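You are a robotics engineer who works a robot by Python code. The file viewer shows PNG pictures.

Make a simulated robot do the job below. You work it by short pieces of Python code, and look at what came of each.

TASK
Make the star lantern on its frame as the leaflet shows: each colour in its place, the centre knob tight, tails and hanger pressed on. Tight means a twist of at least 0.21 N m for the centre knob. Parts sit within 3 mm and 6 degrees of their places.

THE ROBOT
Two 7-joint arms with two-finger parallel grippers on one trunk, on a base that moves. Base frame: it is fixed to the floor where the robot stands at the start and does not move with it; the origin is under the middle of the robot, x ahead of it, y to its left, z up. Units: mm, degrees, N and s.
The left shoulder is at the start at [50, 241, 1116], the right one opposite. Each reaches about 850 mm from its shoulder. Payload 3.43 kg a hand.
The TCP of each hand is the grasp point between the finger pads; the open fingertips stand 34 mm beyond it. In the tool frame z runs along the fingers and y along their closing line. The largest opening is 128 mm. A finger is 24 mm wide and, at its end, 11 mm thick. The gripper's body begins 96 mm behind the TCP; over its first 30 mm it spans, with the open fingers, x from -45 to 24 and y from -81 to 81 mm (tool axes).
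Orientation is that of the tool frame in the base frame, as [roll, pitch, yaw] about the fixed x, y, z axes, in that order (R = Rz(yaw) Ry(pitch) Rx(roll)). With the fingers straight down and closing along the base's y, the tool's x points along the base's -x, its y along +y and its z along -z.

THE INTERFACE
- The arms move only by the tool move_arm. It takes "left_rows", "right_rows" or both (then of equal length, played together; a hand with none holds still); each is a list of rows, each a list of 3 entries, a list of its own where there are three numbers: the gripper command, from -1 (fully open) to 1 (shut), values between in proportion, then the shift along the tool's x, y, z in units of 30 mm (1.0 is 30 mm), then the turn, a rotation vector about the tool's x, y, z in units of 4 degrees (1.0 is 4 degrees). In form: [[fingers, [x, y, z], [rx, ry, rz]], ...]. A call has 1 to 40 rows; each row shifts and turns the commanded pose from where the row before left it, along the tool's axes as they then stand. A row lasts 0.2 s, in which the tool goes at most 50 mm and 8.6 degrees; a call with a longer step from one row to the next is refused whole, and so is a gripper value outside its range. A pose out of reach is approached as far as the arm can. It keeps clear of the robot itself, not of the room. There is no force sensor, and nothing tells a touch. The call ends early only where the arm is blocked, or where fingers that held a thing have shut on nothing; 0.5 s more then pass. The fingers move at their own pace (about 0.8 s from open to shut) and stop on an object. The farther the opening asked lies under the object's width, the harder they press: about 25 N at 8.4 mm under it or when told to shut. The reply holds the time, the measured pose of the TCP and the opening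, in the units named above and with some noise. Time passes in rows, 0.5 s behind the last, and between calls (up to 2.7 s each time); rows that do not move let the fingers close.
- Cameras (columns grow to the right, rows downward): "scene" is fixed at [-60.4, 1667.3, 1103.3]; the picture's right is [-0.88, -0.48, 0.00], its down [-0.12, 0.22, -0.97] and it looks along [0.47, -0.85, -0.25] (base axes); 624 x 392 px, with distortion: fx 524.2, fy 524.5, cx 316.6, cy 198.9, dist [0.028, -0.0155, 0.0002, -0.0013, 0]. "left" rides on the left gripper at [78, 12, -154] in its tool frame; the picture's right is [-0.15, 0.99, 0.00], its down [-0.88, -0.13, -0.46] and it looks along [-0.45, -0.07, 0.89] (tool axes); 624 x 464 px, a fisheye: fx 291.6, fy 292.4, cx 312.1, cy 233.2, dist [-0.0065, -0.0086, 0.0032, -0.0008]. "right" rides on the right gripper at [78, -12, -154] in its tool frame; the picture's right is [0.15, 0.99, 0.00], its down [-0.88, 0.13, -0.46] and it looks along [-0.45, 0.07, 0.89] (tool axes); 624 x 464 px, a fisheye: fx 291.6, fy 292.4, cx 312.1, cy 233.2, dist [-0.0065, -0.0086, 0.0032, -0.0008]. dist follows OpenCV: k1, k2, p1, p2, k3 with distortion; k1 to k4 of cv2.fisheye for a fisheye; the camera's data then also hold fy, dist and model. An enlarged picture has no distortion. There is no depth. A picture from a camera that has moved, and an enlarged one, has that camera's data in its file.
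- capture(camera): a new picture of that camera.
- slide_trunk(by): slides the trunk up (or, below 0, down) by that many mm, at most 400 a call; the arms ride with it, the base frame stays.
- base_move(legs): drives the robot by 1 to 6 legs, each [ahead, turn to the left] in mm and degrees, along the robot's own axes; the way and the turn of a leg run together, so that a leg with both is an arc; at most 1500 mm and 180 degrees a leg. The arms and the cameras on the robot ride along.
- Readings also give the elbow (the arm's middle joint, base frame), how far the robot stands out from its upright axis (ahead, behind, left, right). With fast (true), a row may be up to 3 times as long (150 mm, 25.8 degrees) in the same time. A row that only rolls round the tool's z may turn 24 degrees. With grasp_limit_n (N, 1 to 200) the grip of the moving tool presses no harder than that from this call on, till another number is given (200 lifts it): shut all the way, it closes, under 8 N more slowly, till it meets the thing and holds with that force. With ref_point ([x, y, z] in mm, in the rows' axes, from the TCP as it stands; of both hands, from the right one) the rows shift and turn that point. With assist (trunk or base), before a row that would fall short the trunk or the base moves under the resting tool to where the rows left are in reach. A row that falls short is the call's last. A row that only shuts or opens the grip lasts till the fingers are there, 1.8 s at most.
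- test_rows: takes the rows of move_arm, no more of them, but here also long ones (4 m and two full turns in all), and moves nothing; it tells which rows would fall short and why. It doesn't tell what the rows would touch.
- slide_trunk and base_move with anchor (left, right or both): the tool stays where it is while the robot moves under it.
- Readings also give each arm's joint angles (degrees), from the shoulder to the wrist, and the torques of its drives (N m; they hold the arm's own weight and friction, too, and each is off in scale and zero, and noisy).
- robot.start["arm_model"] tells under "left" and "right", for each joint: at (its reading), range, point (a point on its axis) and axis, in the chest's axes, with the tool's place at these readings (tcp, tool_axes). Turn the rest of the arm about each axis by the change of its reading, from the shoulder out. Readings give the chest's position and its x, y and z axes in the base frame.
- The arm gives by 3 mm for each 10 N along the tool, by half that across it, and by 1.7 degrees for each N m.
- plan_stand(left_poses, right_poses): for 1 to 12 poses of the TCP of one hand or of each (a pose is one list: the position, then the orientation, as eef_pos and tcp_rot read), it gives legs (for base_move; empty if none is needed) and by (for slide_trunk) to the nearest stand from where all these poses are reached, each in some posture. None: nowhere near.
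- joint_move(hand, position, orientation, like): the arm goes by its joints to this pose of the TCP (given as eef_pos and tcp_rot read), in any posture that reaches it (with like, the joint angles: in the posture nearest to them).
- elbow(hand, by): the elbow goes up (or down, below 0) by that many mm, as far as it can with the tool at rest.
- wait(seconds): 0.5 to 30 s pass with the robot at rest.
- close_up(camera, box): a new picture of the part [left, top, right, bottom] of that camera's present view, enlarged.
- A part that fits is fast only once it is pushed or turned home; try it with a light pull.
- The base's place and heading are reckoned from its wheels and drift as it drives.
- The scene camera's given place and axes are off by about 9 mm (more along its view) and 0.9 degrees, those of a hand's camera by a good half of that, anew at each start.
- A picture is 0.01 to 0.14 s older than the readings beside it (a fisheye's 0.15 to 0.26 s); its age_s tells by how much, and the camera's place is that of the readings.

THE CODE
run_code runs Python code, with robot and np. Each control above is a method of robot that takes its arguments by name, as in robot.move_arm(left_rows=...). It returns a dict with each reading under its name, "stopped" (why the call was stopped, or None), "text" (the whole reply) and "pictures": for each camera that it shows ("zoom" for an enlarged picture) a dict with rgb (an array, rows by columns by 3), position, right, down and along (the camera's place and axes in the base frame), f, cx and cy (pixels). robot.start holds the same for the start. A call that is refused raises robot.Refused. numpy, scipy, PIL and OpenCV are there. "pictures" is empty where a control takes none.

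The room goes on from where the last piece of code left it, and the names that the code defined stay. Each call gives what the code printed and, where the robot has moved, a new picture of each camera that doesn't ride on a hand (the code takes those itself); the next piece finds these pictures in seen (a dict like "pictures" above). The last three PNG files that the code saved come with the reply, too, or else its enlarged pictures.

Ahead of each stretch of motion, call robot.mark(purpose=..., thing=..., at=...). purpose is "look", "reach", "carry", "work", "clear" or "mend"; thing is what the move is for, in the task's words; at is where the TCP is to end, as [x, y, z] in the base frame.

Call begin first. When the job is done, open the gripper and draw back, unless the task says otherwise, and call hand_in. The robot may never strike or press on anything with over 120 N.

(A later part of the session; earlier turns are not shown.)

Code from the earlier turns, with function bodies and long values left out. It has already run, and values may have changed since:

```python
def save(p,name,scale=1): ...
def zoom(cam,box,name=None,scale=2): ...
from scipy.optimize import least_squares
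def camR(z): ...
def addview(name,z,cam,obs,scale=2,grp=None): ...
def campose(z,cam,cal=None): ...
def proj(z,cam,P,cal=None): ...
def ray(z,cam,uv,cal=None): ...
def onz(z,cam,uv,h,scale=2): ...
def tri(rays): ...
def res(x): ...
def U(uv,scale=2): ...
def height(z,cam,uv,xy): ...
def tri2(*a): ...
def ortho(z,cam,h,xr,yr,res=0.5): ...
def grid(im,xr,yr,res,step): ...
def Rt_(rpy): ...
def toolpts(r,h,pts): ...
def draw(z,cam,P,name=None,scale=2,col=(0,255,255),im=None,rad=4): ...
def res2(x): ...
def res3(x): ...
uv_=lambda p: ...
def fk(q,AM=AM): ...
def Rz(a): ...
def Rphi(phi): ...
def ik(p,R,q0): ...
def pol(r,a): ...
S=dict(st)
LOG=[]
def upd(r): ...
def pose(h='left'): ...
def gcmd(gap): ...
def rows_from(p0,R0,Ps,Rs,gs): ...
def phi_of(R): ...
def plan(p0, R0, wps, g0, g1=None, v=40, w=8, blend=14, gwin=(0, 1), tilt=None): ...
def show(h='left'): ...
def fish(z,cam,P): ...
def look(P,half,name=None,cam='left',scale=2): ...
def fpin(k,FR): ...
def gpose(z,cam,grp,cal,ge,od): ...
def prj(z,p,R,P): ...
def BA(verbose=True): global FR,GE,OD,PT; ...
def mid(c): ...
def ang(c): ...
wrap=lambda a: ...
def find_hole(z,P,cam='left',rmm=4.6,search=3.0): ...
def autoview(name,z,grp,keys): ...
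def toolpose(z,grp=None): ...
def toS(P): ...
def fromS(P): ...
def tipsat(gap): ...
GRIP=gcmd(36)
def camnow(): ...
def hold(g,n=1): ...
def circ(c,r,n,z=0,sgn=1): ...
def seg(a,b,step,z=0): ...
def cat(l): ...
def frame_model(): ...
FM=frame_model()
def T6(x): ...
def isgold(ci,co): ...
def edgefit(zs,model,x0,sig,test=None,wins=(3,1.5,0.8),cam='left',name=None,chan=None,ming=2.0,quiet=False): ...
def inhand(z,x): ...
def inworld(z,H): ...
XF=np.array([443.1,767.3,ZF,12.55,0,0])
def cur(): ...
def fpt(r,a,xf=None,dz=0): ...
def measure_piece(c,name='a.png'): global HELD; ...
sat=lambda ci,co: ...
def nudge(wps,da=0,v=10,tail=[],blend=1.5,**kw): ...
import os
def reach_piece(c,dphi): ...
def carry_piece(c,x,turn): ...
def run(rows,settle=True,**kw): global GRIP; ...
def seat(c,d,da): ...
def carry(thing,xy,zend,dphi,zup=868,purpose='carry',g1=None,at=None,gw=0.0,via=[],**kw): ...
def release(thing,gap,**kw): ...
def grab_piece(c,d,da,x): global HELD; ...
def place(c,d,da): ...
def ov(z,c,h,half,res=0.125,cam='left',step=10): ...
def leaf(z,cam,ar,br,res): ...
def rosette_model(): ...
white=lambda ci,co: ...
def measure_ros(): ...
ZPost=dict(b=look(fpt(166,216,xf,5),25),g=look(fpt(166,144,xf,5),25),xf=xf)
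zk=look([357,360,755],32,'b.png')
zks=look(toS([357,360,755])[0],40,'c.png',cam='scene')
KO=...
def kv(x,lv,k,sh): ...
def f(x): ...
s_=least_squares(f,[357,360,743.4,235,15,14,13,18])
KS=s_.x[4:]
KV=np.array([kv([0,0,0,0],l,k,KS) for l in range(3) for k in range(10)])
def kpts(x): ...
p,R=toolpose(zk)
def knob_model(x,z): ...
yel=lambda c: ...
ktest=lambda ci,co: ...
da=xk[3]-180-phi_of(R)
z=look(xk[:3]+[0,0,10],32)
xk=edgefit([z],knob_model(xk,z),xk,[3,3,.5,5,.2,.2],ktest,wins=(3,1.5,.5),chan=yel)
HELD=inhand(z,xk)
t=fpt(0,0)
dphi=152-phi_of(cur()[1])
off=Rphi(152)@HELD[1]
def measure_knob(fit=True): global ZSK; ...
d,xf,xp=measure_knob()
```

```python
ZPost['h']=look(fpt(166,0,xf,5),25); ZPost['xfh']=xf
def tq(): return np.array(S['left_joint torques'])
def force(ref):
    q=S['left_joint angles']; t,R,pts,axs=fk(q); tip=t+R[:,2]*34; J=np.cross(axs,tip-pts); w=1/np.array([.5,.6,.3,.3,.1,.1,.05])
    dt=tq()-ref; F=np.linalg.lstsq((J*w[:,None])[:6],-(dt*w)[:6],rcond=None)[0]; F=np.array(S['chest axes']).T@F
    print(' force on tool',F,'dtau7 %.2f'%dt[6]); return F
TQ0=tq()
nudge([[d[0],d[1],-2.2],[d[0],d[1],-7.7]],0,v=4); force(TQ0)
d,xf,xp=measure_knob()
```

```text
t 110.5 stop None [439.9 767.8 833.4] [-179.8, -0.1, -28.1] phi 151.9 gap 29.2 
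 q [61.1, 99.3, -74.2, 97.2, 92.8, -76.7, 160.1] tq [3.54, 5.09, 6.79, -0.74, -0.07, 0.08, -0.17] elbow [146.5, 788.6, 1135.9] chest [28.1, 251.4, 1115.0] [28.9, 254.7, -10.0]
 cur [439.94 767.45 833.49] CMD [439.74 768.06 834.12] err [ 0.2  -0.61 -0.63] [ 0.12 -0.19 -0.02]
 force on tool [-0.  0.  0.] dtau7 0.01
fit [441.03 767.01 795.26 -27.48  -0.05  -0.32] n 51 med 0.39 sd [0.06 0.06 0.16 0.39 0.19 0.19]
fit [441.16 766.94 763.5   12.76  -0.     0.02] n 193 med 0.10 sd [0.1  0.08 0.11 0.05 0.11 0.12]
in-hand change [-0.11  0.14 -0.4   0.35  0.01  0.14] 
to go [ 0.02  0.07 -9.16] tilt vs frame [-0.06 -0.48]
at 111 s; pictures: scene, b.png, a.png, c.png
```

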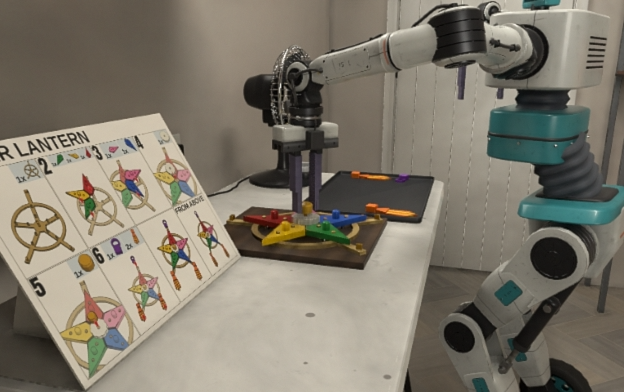

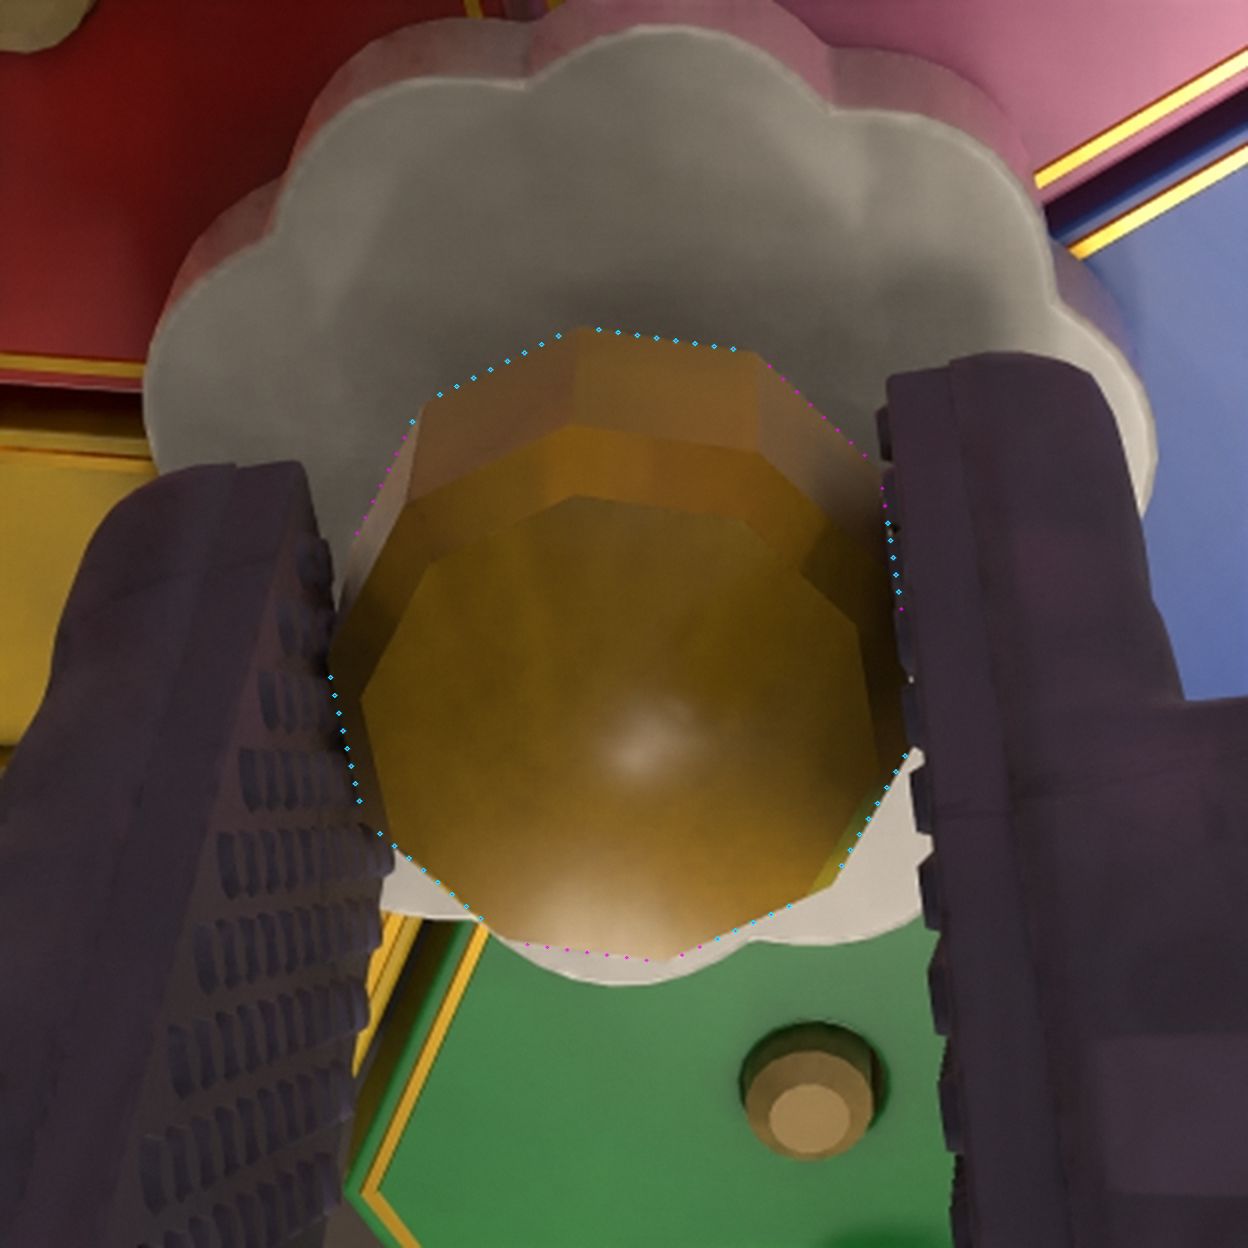

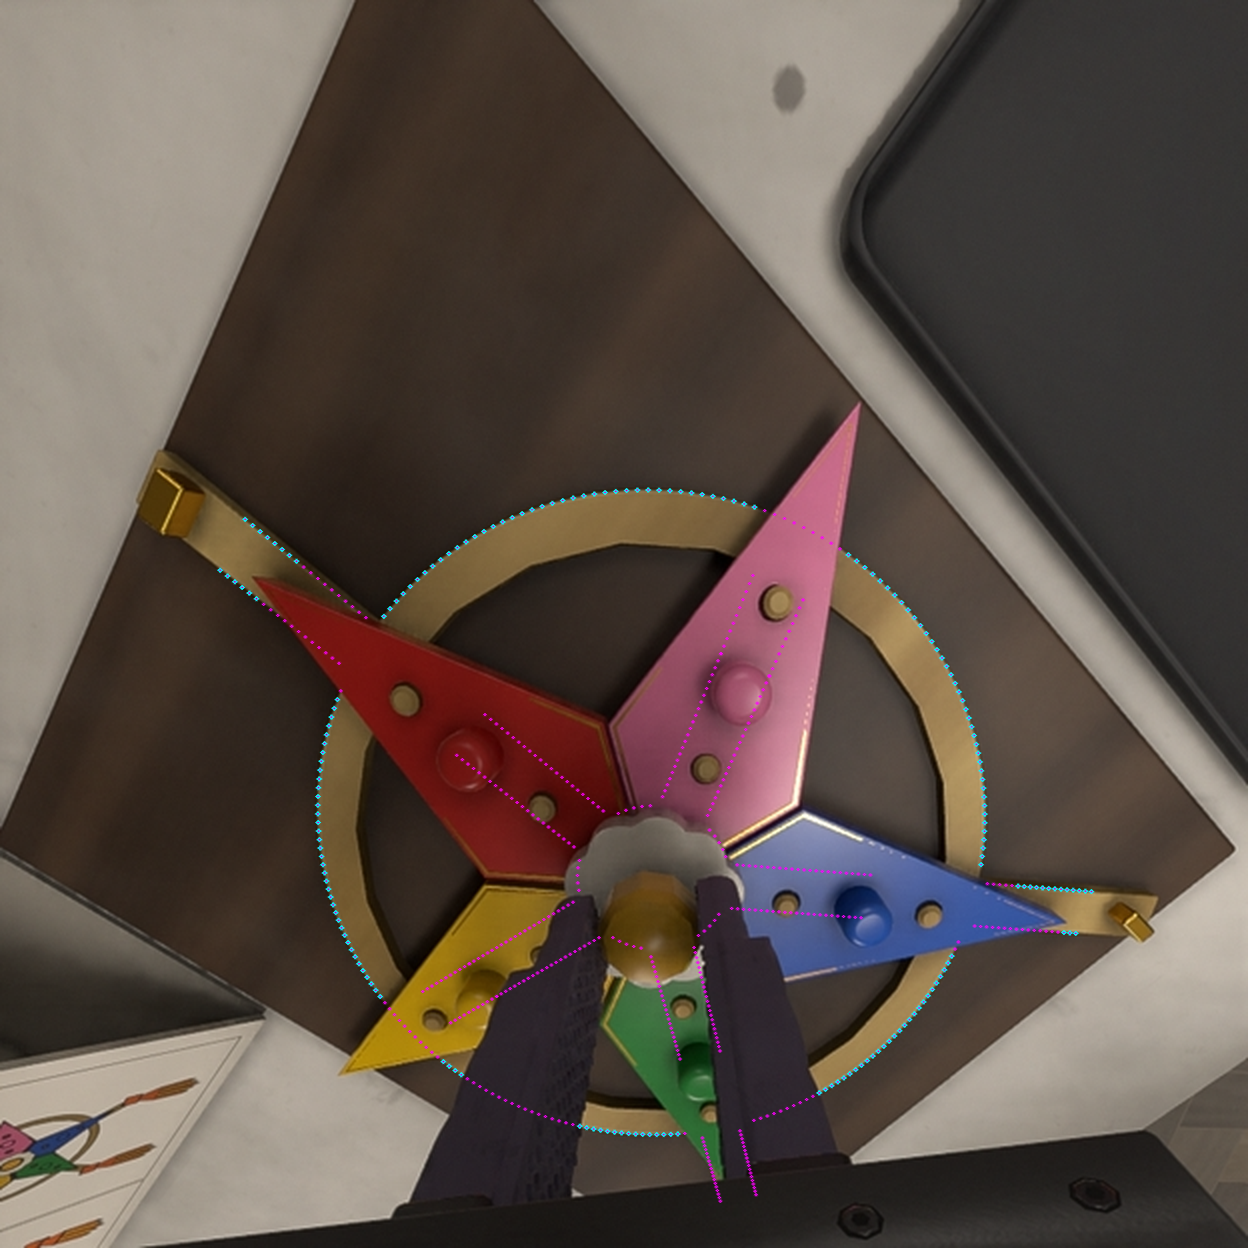

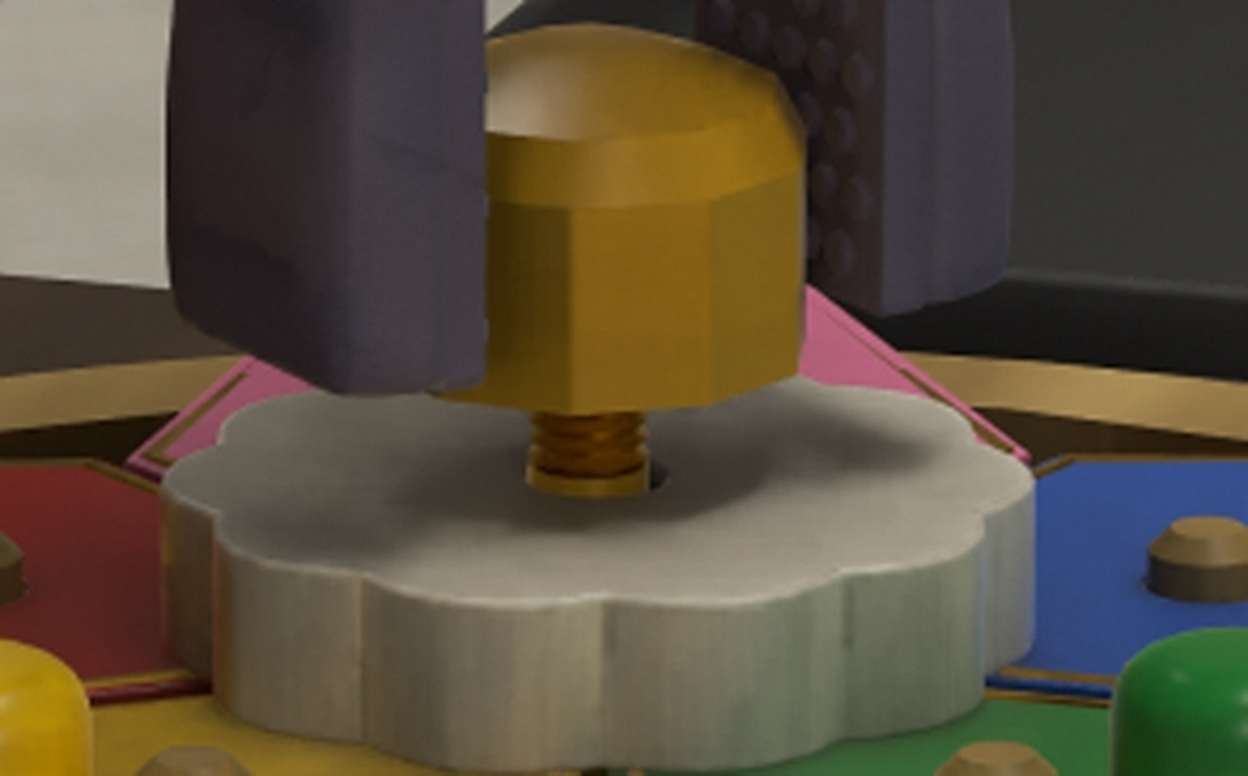

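```python
def force(ref):
    q=S['left_joint angles']; t,R,pts,axs=fk(q); tip=t+R[:,2]*34; J=np.cross(axs,tip-pts)/1000; w=1/np.array([.5,.6,.3,.3,.1,.1,.05])
    dt=tq()-ref; F=np.linalg.lstsq((J*w[:,None])[:6],-(dt*w)[:6],rcond=None)[0]; F=np.array(S['chest axes']).T@F
    print(' force on tool',F,'dtau7 %.2f'%dt[6]); return F
TQ0=(TQ0+tq())/2
robot.mark(purpose='work',thing='centre knob',at=[440,767.5,828])
nudge([[0,0,-5.5]],0,v=4); force(TQ0)
d,xf,xp=measure_knob()
for f_ in ('a.png','b.png'): os.remove(f_)
```

```text
t 111.8 stop None [441.1 769.1 828.4] [-179.8, 0.2, -28.0] phi 152.0 gap 29.2 
 q [60.8, 99.0, -74.5, 97.0, 92.6, -76.2, 160.2] tq [2.7, 3.82, 6.34, 0.66, 0.4, 0.56, -0.14] elbow [150.8, 791.3, 1135.6] chest [27.8, 251.4, 1115.0] [28.9, 254.7, -10.0]
 cur [440.22 768.7  828.96] CMD [439.73 768.05 828.62] err [0.5  0.65 0.34] [0.24 0.02 0.09]
 force on tool [-1.42  2.25  3.67] dtau7 0.03
fit [440.26 768.26 791.15 -27.5    0.03  -0.15] n 49 med 0.41 sd [0.06 0.06 0.17 0.39 0.19 0.19]
fit [440.69 767.99 763.22  12.83   0.04   0.04] n 191 med 0.10 sd [0.1  0.08 0.11 0.05 0.11 0.12]
in-hand change [-0.15  0.12 -0.45  0.21  0.    0.15] 
to go [ 0.3  -0.16 -5.39] tilt vs frame [-0.01 -0.34]
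at 112 s; pictures: scene, c.png
```

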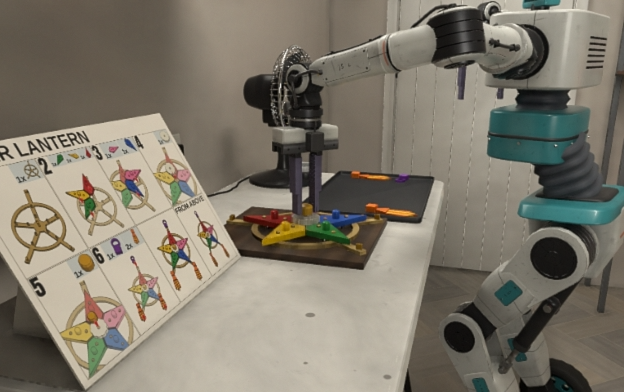

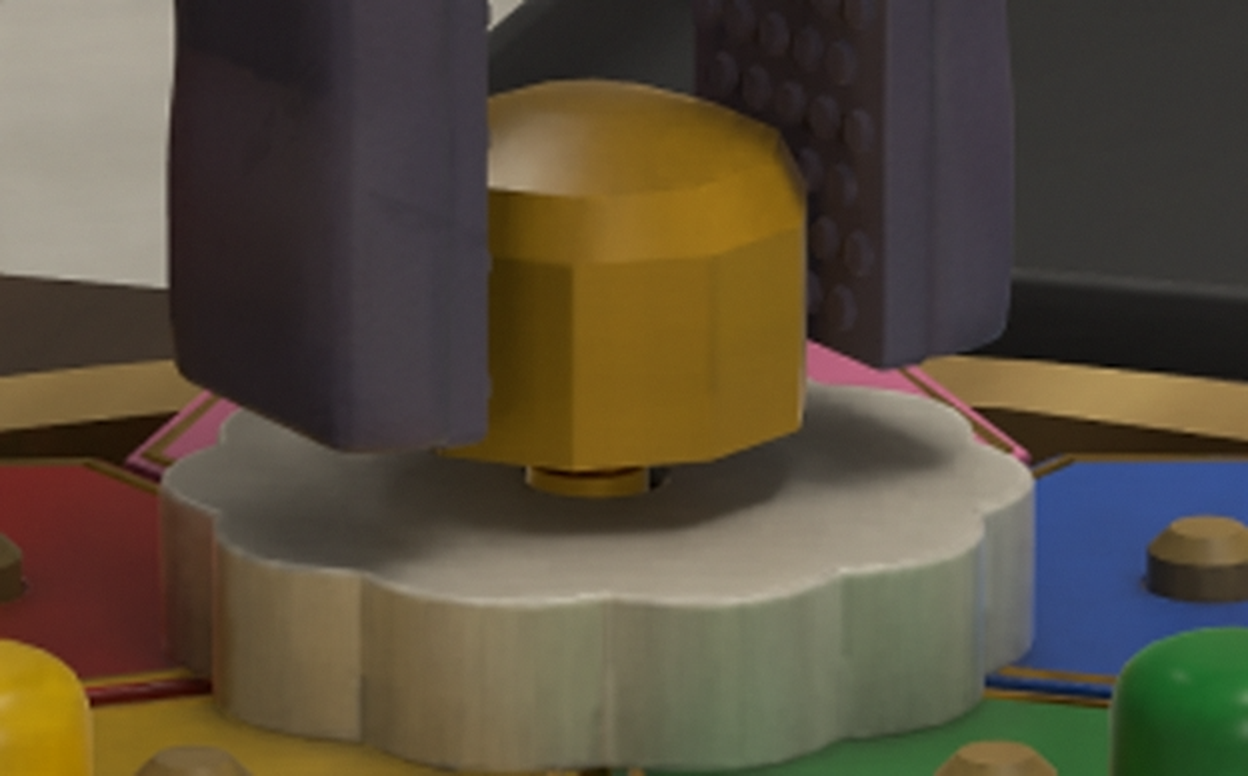

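```python
def screw_rows(deg,feed,g=None,lat=(0,0),step=8.4):
    n=int(np.ceil(abs(deg)/step)); a=deg/n; c=np.r_[HELD[1][:2],0]; R=cur()[1]; rows=[]
    for i in range(n):
        sh=c-Rz(a)@c+[0,0,feed/n]+R.T@np.r_[lat,0]/n; rows.append([GRIP if g is None else g,[float(v) for v in sh/30],[0,0,a/4]]); R=R@Rz(a)
    return rows
def knob_state(keep=False):
    force(TQ0); r=measure_knob()
    for f_ in (('a.png',) if keep else ('a.png','b.png')): os.remove(f_)
    return r
run(screw_rows(160,1.0)); d,xf,xp=knob_state(True)
```

```text
t 116.7 stop None [440.1 768.1 828.2] [-179.9, 0.0, 172.2] phi -7.8 gap 29.2 
 q [60.2, 98.7, -74.1, 96.4, 93.0, -76.1, 0.1] tq [2.76, 2.83, 5.91, -0.29, -0.1, 1.09, -0.18] elbow [147.1, 787.0, 1135.8] chest [26.9, 251.3, 1116.0] [28.9, 254.7, -10.0]
 cur [440.63 768.2  828.27] CMD [441.84 767.82 827.62] err [-1.21  0.38  0.65] [-0.1   0.01  0.29]
 force on tool [-3.74  0.57  7.26] dtau7 -0.01
fit [440.26 768.15 789.87 172.73  -0.1    0.13] n 41 med 0.38 sd [0.09 0.05 0.18 0.42 0.2  0.19]
fit [439.79 768.21 762.57  12.76   0.02  -0.07] n 217 med 0.10 sd [0.07 0.11 0.12 0.05 0.12 0.1 ]
in-hand change [ 0.18  0.01 -0.55  0.24 -0.06 -0.18] 
to go [-0.32  0.06 -4.84] tilt vs frame [-0.07  0.38]
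at 117 s; pictures: scene, b.png, c.png
```

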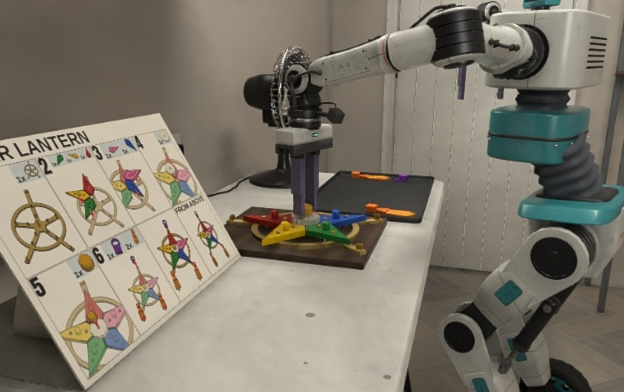

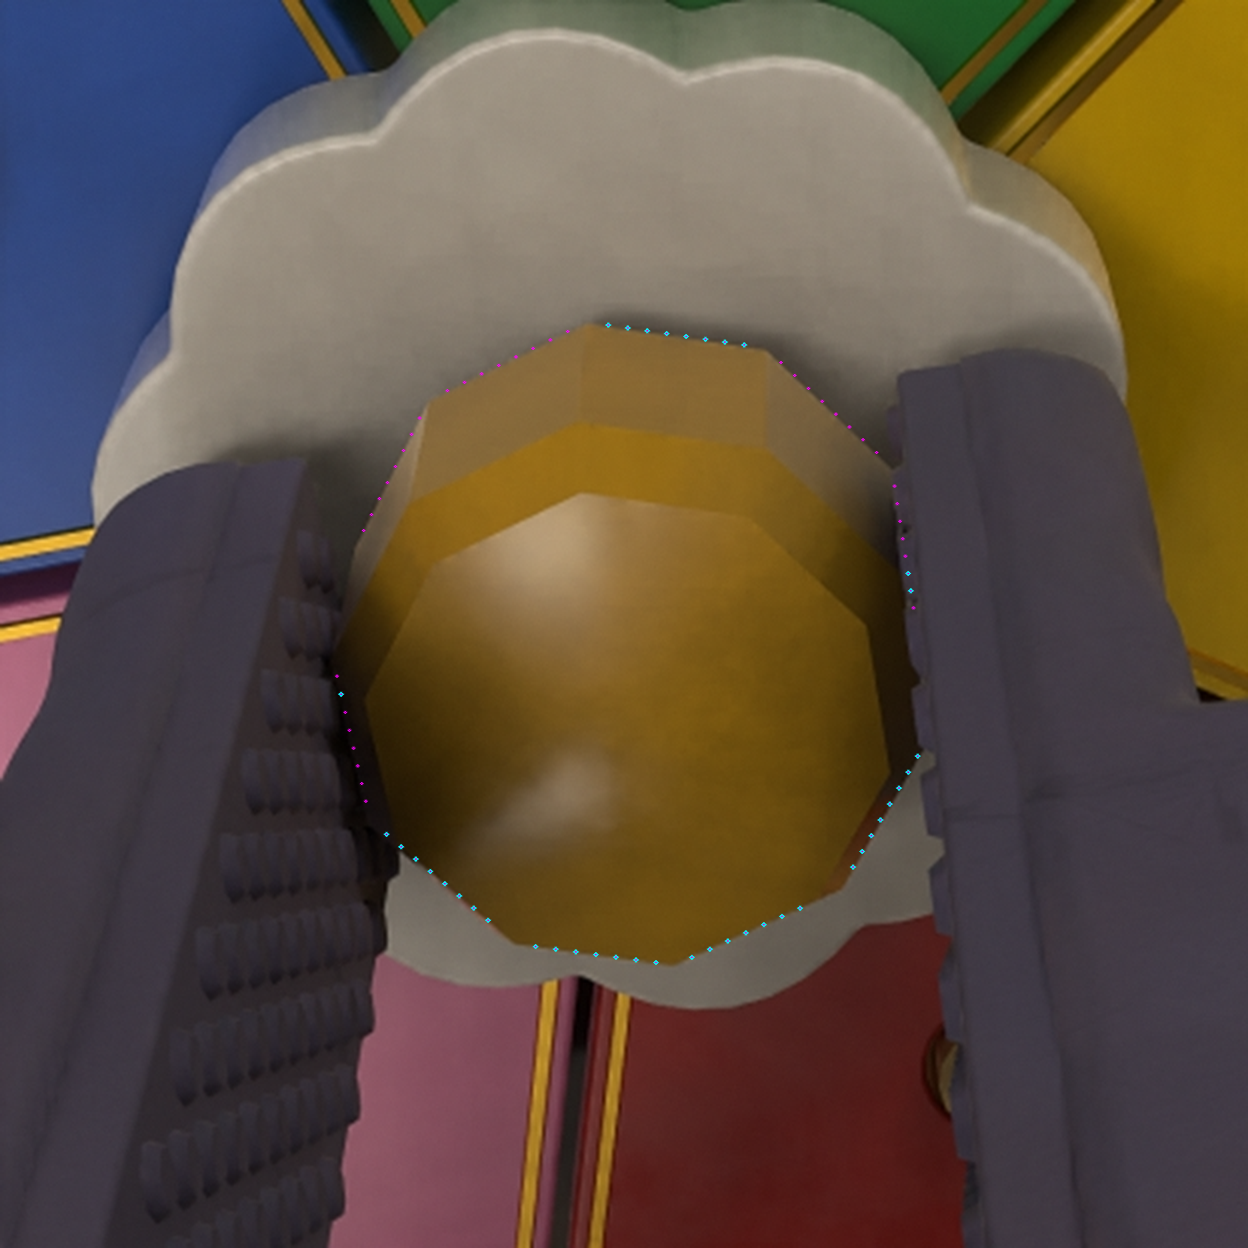

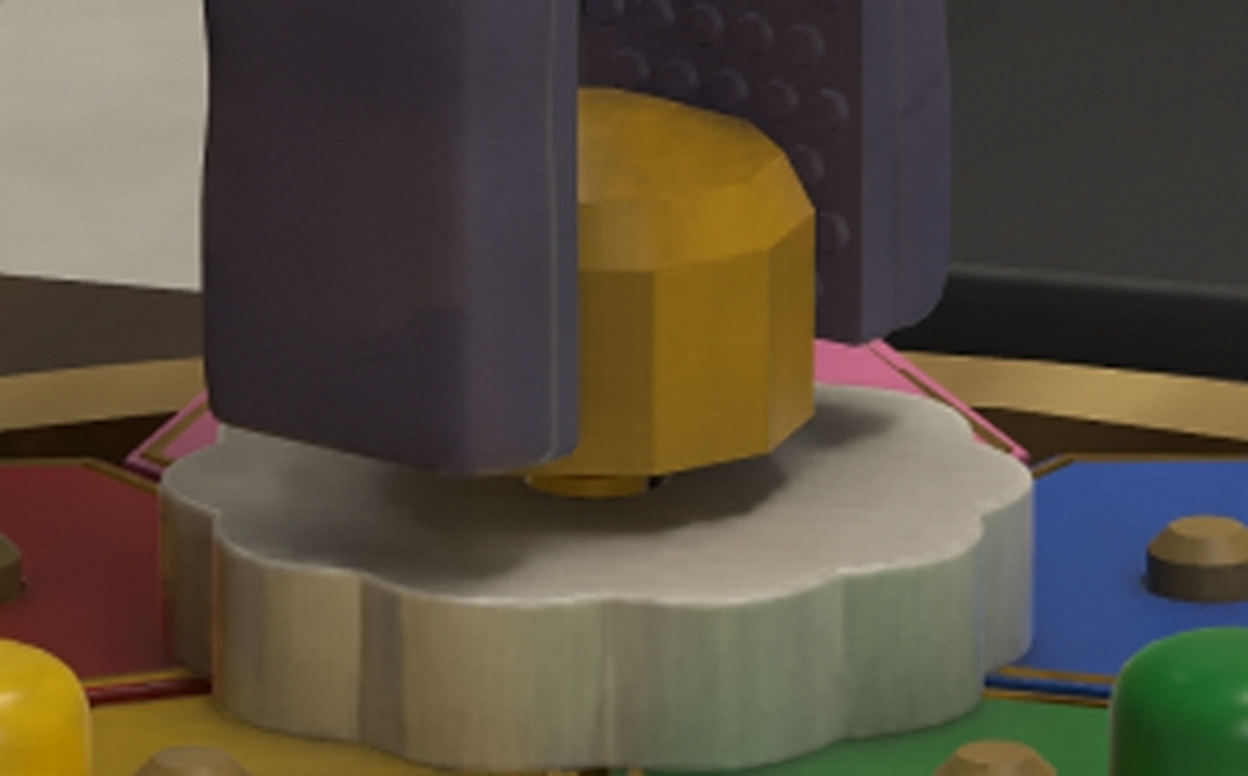

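```python
run(screw_rows(164,0.4,lat=(-0.4,0))); d,xf,xp=knob_state()
```

```text
t 121.5 stop None [440.5 768.4 827.8] [-179.9, -0.2, 8.1] phi -171.9 gap 29.2 
 q [59.5, 99.2, -73.6, 97.1, 92.9, -75.6, -163.7] tq [1.97, 4.52, 5.23, 0.11, 0.29, -0.03, -0.21] elbow [146.4, 789.5, 1135.4] chest [26.9, 252.2, 1115.1] [28.9, 254.7, -10.0]
 cur [439.35 768.07 828.13] CMD [439.35 767.38 827.22] err [0.   0.69 0.91] [ 0.11 -0.22  0.12]
 force on tool [0.65 1.33 4.56] dtau7 -0.04
fit [439.09 768.26 789.81   8.11   0.16  -0.38] n 37 med 0.52 sd [0.09 0.05 0.18 0.47 0.2  0.19]
fit [439.69 768.08 763.26  12.68   0.    -0.02] n 204 med 0.09 sd [0.09 0.08 0.12 0.04 0.1  0.13]
in-hand change [-0.29  0.08 -0.73 -0.14  0.04  0.19] 
to go [ 0.31 -0.11 -4.28] tilt vs frame [ 0.12 -0.54]
at 121 s; pictures: scene, c.png
```

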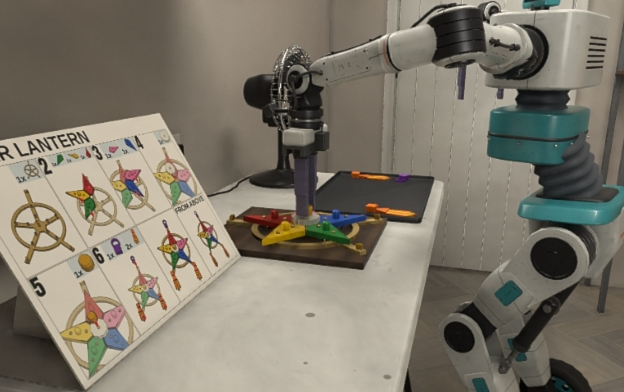

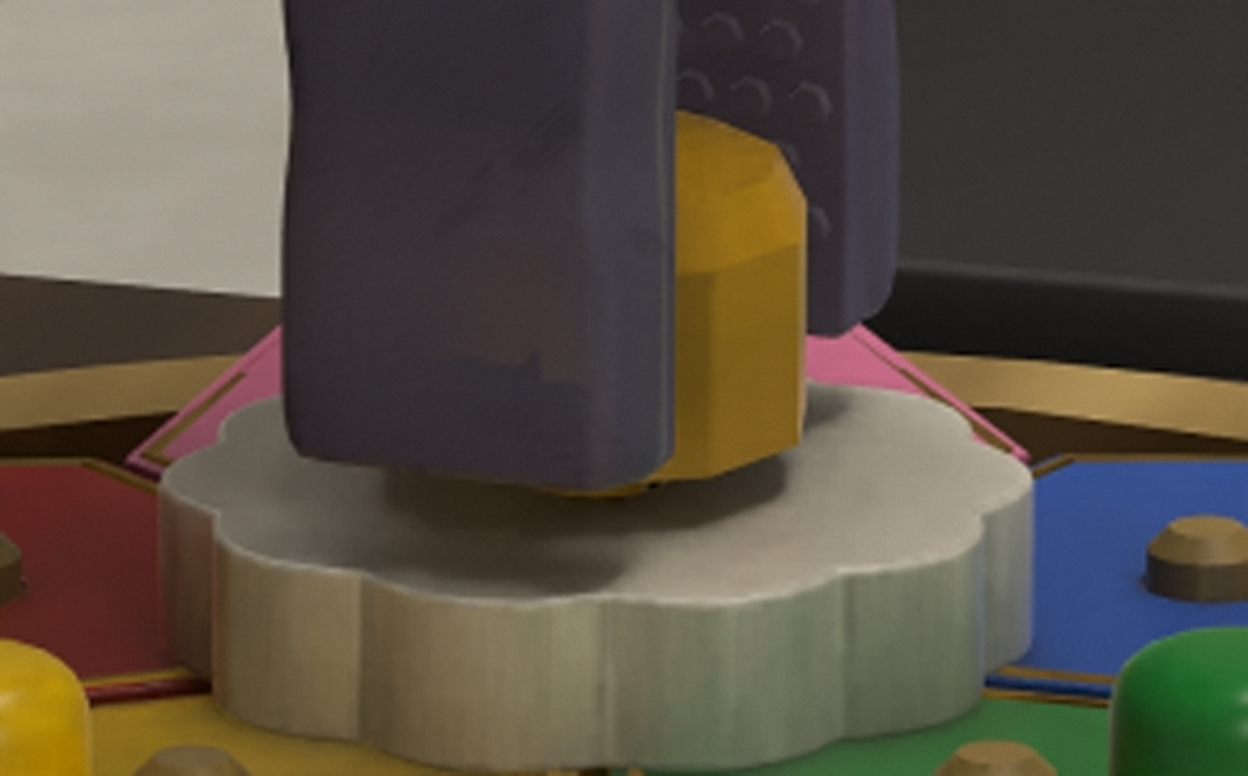

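```python
def rollback(deg,up,lat=(0,0)):
    global HELD,TQ0
    g=gcmd(42); n=int(np.ceil((deg-16)/23.9)); R=cur()[1]; sh=np.r_[HELD[1][:2],-up]+R.T@np.r_[lat,0]
    rows=hold(g)+[[g,[float(v) for v in sh/30],[0,0,-2]]]+[[g,[0,0,0],[0,0,-(deg-16)/n/4]] for _ in range(n)]+[[g,[0,0,0],[0,0,-2]]]
    run(rows); TQ0=tq()
def find_knob(gap):
    global HELD
    xf=edgefit([look(fpt(30,phi_of(cur()[1])+180-XF[3]),150)],FM,XF,[5,5,1,2,.2,.2],isgold,wins=(4,3,1.5,.8))
    p,R=toolpose(camnow()); x0=np.r_[fpt(0,0,xf,23+gap),phi_of(R)+180,xf[4:]]; zh=look(x0[:3]+[0,0,10],32)
    xp=edgefit([zh],knob_model(x0,zh),x0,[1,1,.3,5,.2,.2],ktest,wins=(1.5,.8,.5),chan=yel,name='b.png')
    HELD=inhand(zh,x0); print('knob in tool',HELD[1],'fit-model',xp-x0)
    global ZSK; ZSK=look(toS(fpt(0,0)+[0,0,30])[0],40,'c.png',cam='scene'); return xp-x0
rollback(324,1.0); find_knob(4.0);
```

```text
t 125.8 stop None [440.8 769.1 826.8] [-179.7, 0.2, -28.1] phi 151.9 gap 41.8 
 q [61.1, 98.9, -75.0, 97.0, 92.4, -76.0, 160.2] tq [3.45, 5.67, 6.47, -0.86, -0.06, 0.08, -0.26] elbow [148.2, 789.3, 1131.0] chest [27.0, 252.3, 1115.2] [28.9, 254.7, -10.0]
 cur [440.42 769.21 827.05] CMD [440.36 767.75 828.22] err [ 0.06  1.46 -1.18] [ 0.3  -0.03 -0.11]
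fit [441.36 769.45 763.41  12.69   0.04  -0.03] n 188 med 0.10 sd [0.1  0.08 0.11 0.05 0.1  0.12]
fit [440.79 769.75 790.25 332.15   0.06  -0.  ] n 41 med 0.15 sd [0.06 0.06 0.18 0.41 0.19 0.19]
knob in tool [ 1.11 -0.55 36.88] fit-model [-0.55  0.32 -0.17  0.27  0.02  0.02]
at 126 s; pictures: scene, b.png, c.png
```

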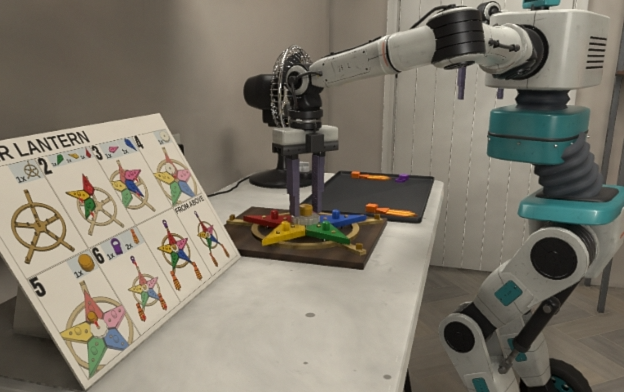

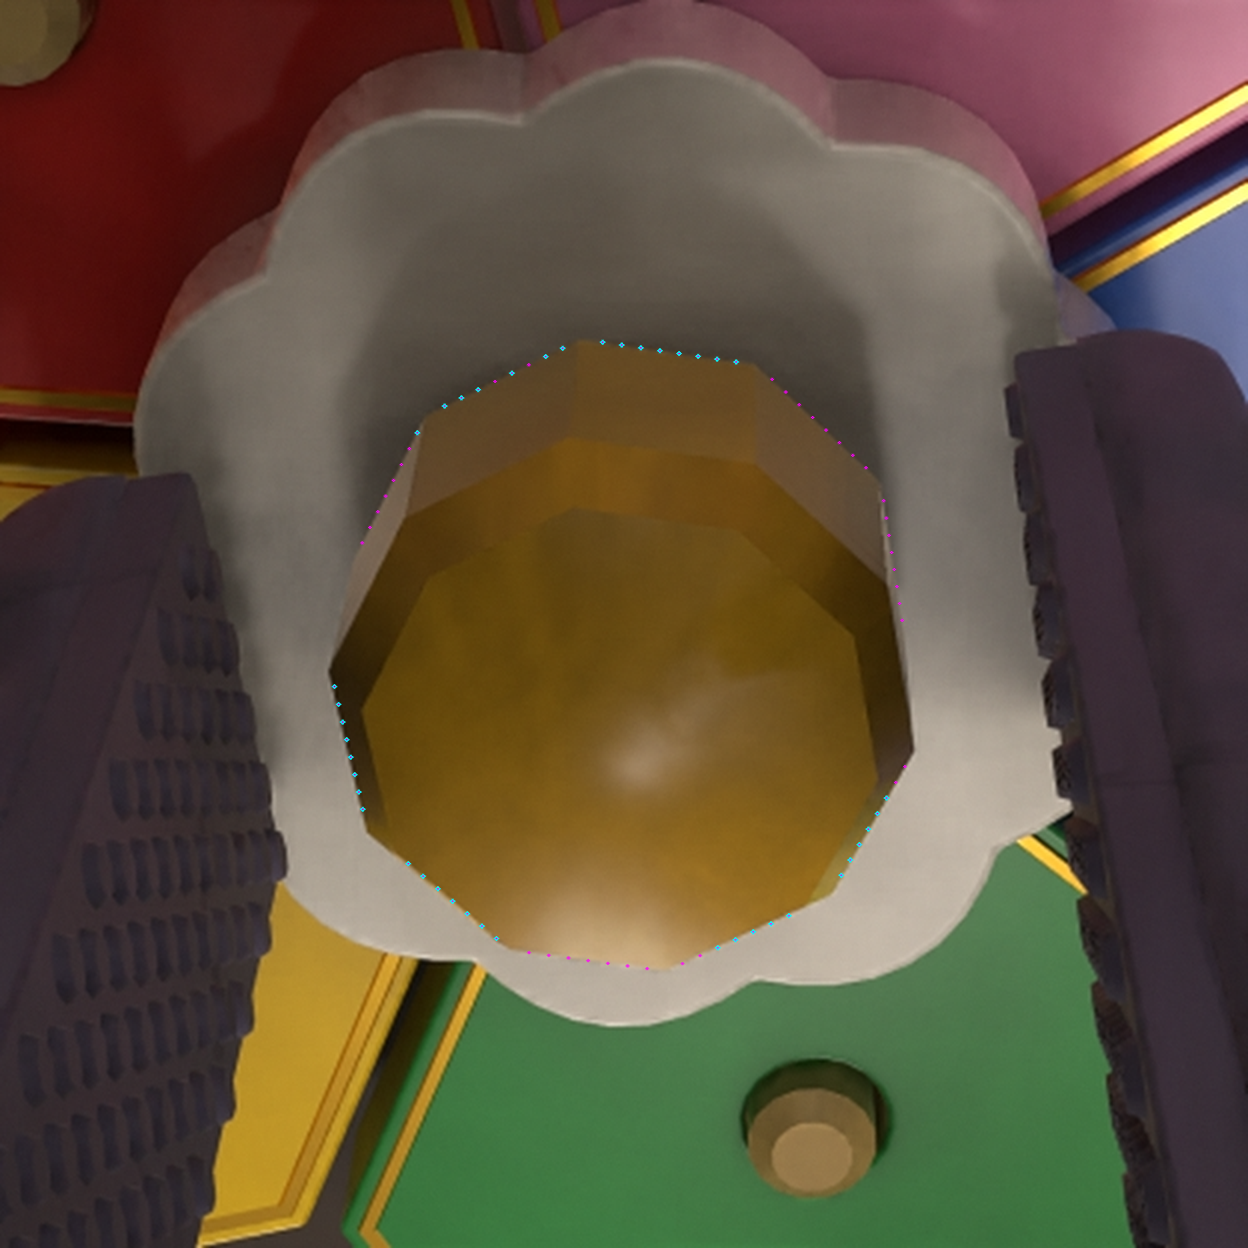

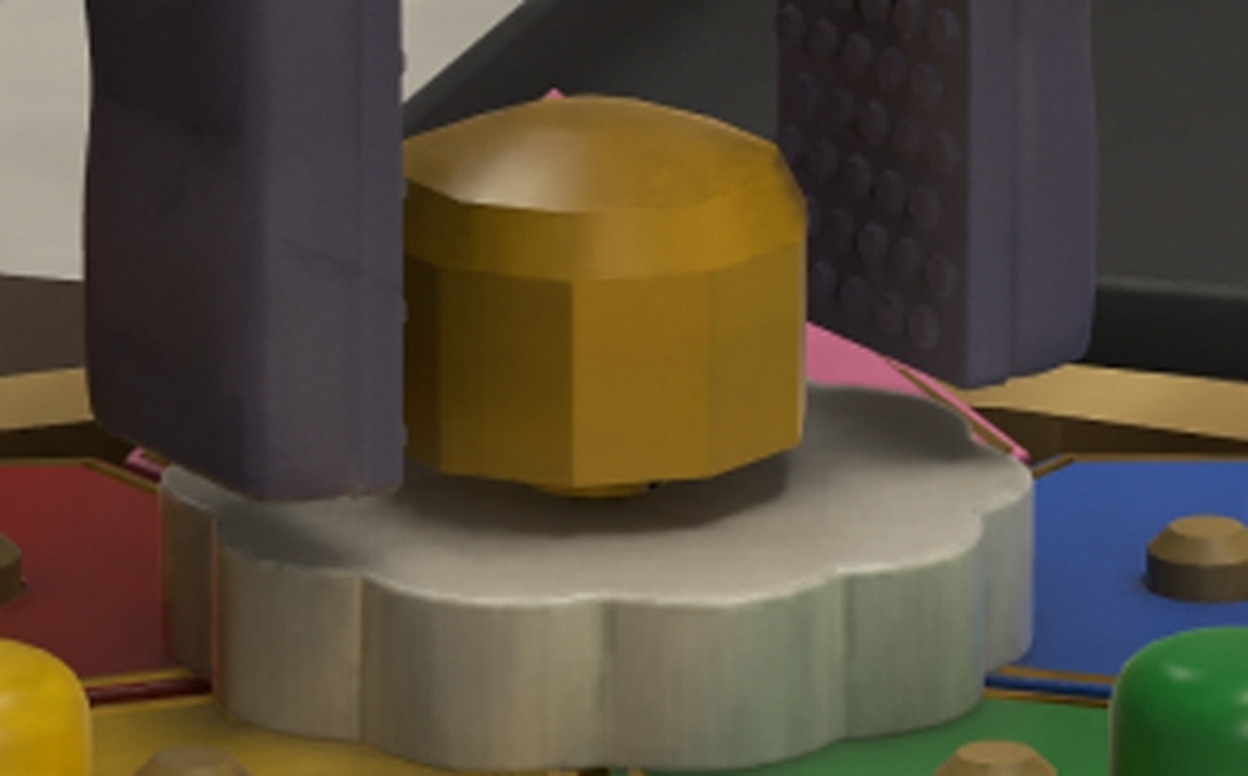

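```python
HELD[1][:2]=[0.7,-0.25]
run(hold(1)+screw_rows(324,1.4,g=1)); d,xf,xp=knob_state()
assert abs(tq()[6]+0.18)<0.12
rollback(324,0.8); find_knob(2.6); os.remove('b.png')
```

```text
t 135.2 stop None [439.8 767.7 825.6] [-180.0, 0.0, 7.5] phi -172.5 gap 28.9 
 q [61.6, 98.8, -75.6, 96.9, 92.5, -75.9, -164.2] tq [4.33, 4.19, 7.93, 0.44, 0.51, 0.47, -0.09] elbow [148.2, 789.3, 1131.0] chest [27.1, 252.6, 1115.3] [28.9, 254.7, -10.0]
 cur [439.56 767.87 825.4 ] CMD [440.44 767.3  826.82] err [-0.88  0.57 -1.42] [ 0.03  0.04 -0.39]
 force on tool [-1.16  2.69 -2.53] dtau7 0.17
fit [439.65 768.5  787.72   8.25  -0.1    0.2 ] n 36 med 0.44 sd [0.09 0.06 0.19 0.46 0.2  0.19]
fit [440.22 768.41 762.49  12.77   0.03   0.08] n 202 med 0.10 sd [0.08 0.09 0.12 0.04 0.1  0.13]
in-hand change [-0.29  0.08 -0.6   0.54  0.03  0.19] 
to go [ 0.31 -0.03 -2.83] tilt vs frame [-0.16 -0.07]
t 139.9 stop None [441.3 768.3 826.7] [179.9, 0.1, -28.1] phi 151.9 gap 42.0 
 q [61.8, 98.5, -75.5, 96.5, 92.7, -76.3, 159.9] tq [3.19, 5.32, 6.8, -0.52, -0.08, 0.12, -0.17] elbow [148.7, 788.9, 1133.4] chest [27.0, 252.3, 1115.4] [28.9, 254.7, -10.0]
 cur [440.25 768.31 826.32] CMD [441.1  767.64 827.62] err [-0.85  0.66 -1.31] [-0.07  0.16 -0.06]
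fit [439.29 768.39 761.73  12.79   0.02   0.08] n 187 med 0.09 sd [0.1  0.09 0.11 0.05 0.11 0.12]
fit [438.81 768.75 787.38 332.3    0.     0.1 ] n 47 med 0.12 sd [0.06 0.06 0.17 0.39 0.19 0.19]
knob in tool [ 0.15 -0.24 38.6 ] fit-model [-0.52  0.37  0.05  0.33 -0.02  0.03]
at 140 s; pictures: scene, c.png
```

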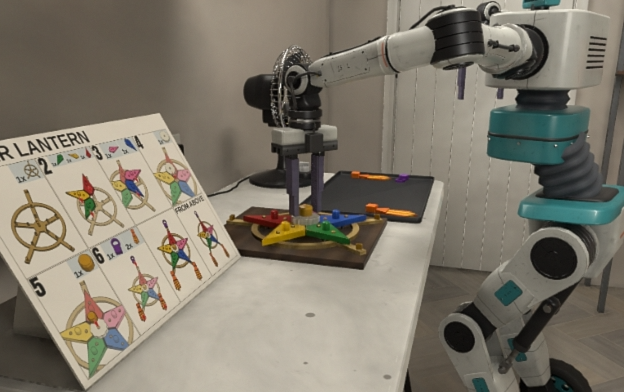

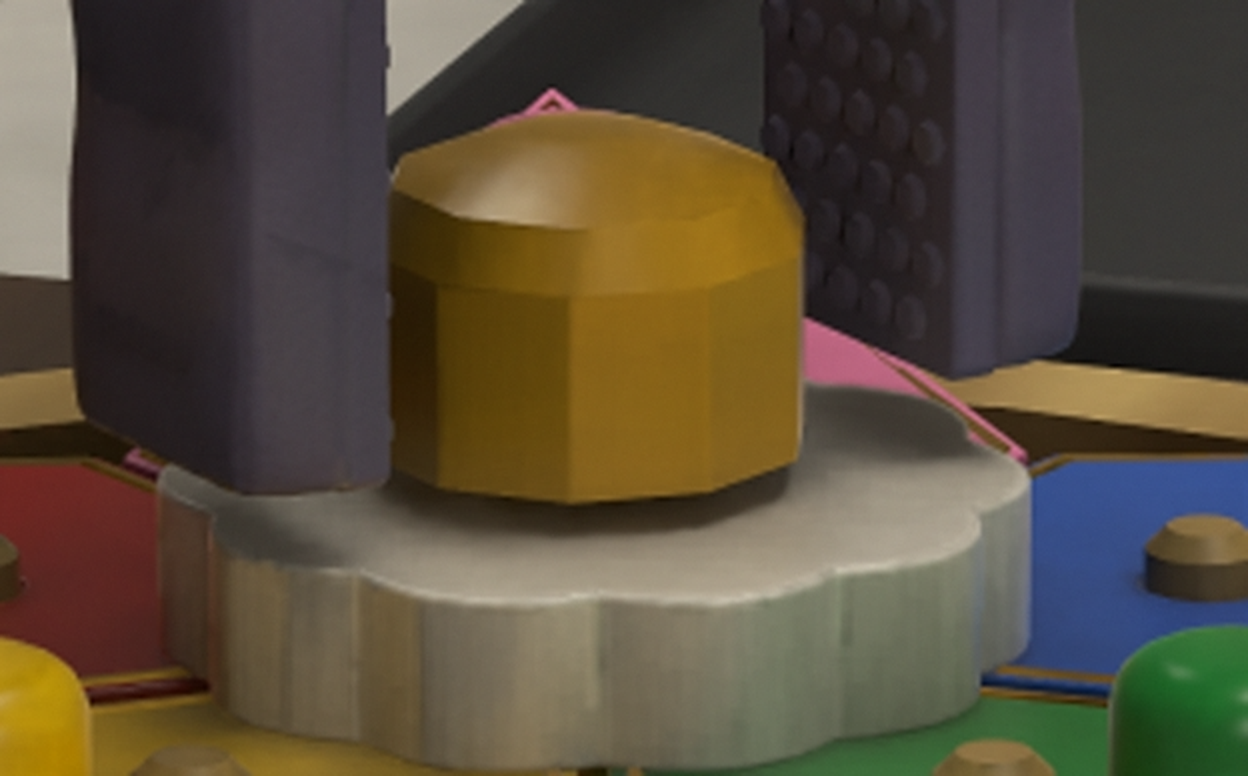

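```python
HELD[1][:2]=[-0.2,-0.25]
run(hold(1)+screw_rows(324,1.5,g=1)); d,xf,xp=knob_state()
assert abs(tq()[6]+0.17)<0.12
rollback(324,0.0); find_knob(1.5); os.remove('b.png')
print('tau7 free',np.mean([l['left_joint torques'][6] for l in LOG if 'left_joint torques' in l]),np.std([l['left_joint torques'][6] for l in LOG if 'left_joint torques' in l]))
```

```text
t 149.5 stop None [440.8 768.3 826. ] [180.0, 0.0, 7.8] phi -172.2 gap 29.0 
 q [61.1, 98.8, -75.0, 96.7, 92.7, -76.0, -164.1] tq [3.96, 5.55, 7.85, -0.75, -0.07, 0.1, -0.11] elbow [148.7, 789.9, 1131.2] chest [27.2, 252.5, 1114.9] [28.9, 254.7, -10.0]
 cur [440.11 768.55 826.28] CMD [441.27 767.74 826.12] err [-1.17  0.81  0.16] [-0.05  0.02 -0.07]
 force on tool [ 0.02 -0.01 -3.23] dtau7 0.06
fit [438.79 769.03 787.53   8.6    0.06   0.12] n 37 med 0.28 sd [0.1  0.05 0.19 0.48 0.2  0.19]
fit [439.49 768.92 763.53  12.87   0.05   0.07] n 204 med 0.10 sd [0.08 0.08 0.12 0.04 0.1  0.13]
in-hand change [-0.36  0.08 -0.43  0.55 -0.    0.1 ] 
to go [ 0.37 -0.06 -1.43] tilt vs frame [ 0.01 -0.04]
t 154.1 stop None [441.  767.8 826.7] [-179.9, 0.2, -28.4] phi 151.6 gap 42.0 
 q [57.7, 98.8, -72.0, 96.6, 93.1, -75.7, 159.7] tq [3.34, 6.44, 6.87, -0.6, -0.06, 0.11, -0.19] elbow [152.0, 787.3, 1137.7] chest [27.0, 252.3, 1115.5] [28.9, 254.7, -10.0]
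 cur [441.15 767.68 826.84] CMD [441.04 767.96 826.12] err [ 0.11 -0.28  0.72] [ 0.11  0.09 -0.34]
fit [441.84 767.47 762.63  12.73   0.01  -0.02] n 186 med 0.10 sd [0.1  0.09 0.11 0.05 0.11 0.12]
fit [441.22 767.77 787.13 332.49   0.     0.02] n 41 med 0.20 sd [0.06 0.07 0.18 0.42 0.19 0.19]
knob in tool [ 0.56 -0.16 39.86] fit-model [-0.61  0.31  0.    0.78 -0.01  0.04]
tau7 free -0.15542168674698795 0.03809630171530827
at 154 s; pictures: scene, c.png
```

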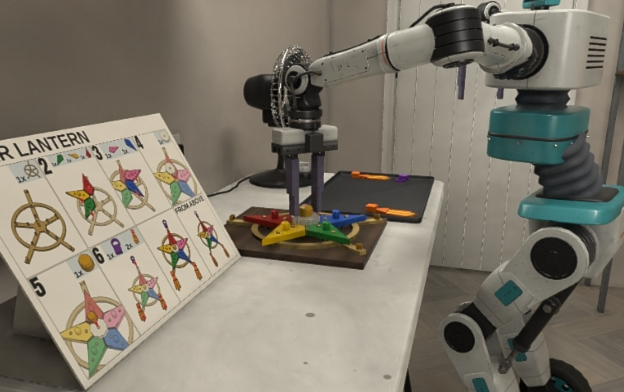

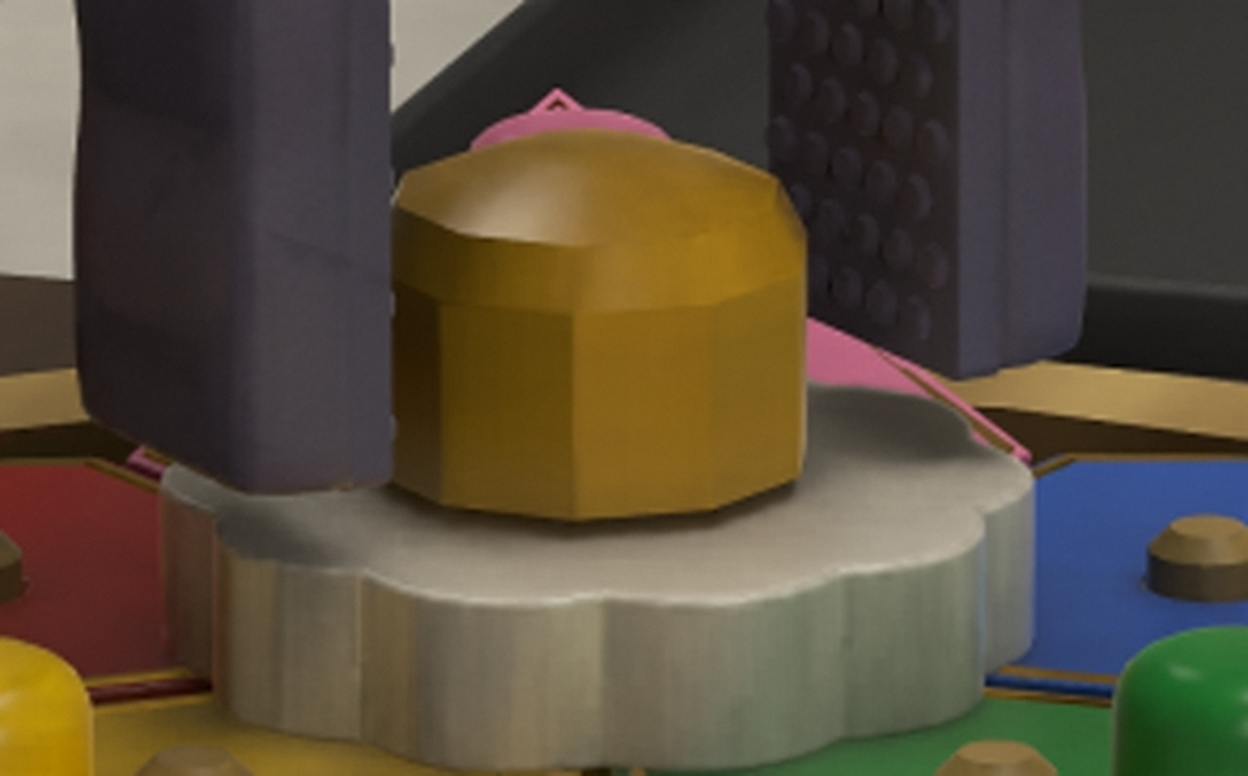

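```python
HELD[1][:2]=[0.2,-0.2]; T7=-0.155
run([[GRIP,[0,0,2/30],[0,0,0]]]+hold(1)+[[1,[0,0,0.8/30],[0,0,1]]]+screw_rows(226,1.2,g=1),settle=False); force(TQ0)
for i in range(2):
    if tq()[6]-T7<-0.12: break
    run(screw_rows(47,0.2,g=1),settle=False); force(TQ0)
upd(robot.wait(seconds=0.5)); print(tq()); find_knob(0.4);
```

```text
t 161.0 stop None [440.7 769.1 824.8] [-179.9, 0.1, 101.6] phi -78.4 gap 29.5 
 q [59.8, 98.9, -74.3, 96.5, 93.0, -75.3, -70.6] tq [2.89, 5.23, 6.74, -0.54, -0.13, 0.12, -0.17] elbow [149.0, 790.2, 1133.8] chest [27.0, 252.3, 1115.0] [28.9, 254.7, -10.0]
 cur [440.01 768.05 824.79] CMD [441.55 767.87 822.12] err [-1.54  0.18  2.67] [-0.09  0.04 -0.31]
 force on tool [-0.22 -0.05  1.28] dtau7 0.02
t 162.5 stop None [440.6 768.9 824.6] [180.0, 0.1, 54.6] phi -125.4 gap 29.5 
 q [58.3, 98.8, -73.1, 96.5, 93.2, -75.2, -117.6] tq [2.32, 5.72, 6.64, -0.78, -0.13, -0.03, -0.21] elbow [149.6, 789.7, 1135.0] chest [27.0, 252.3, 1115.0] [28.9, 254.7, -10.0]
 cur [439.73 768.68 824.68] CMD [441.36 767.74 821.92] err [-1.64  0.94  2.76] [-0.09  0.01 -0.33]
 force on tool [ 0.37 -0.28  1.18] dtau7 -0.02
t 164.0 stop None [440.9 768.8 824.5] [179.9, 0.1, 7.6] phi -172.4 gap 29.5 
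 q [63.0, 98.5, -77.1, 96.5, 92.4, -76.0, -164.4] tq [2.41, 5.51, 5.89, 0.1, 0.3, -0.08, -0.19] elbow [150.4, 789.6, 1130.5] chest [27.1, 252.4, 1115.5] [28.9, 254.7, -10.0]
 cur [440.34 768.39 824.34] CMD [441.14 767.79 821.72] err [-0.8   0.6   2.62] [-0.07  0.14 -0.35]
 force on tool [0.88 1.36 2.48] dtau7 0.00
[ 3.13  5.12  5.87  0.09  0.16 -0.3  -0.1 ]
fit [439.83 768.13 762.83  12.61   0.05   0.08] n 198 med 0.10 sd [0.08 0.09 0.12 0.04 0.1  0.13]
fit [439.27 768.2  785.84   8.16   0.07   0.18] n 32 med 0.27 sd [0.1  0.05 0.19 0.5  0.2  0.19]
knob in tool [ 0.42 -0.17 37.95] fit-model [-0.59  0.09 -0.39  0.38  0.01  0.11]
at 164 s; pictures: scene, b.png, c.png
```

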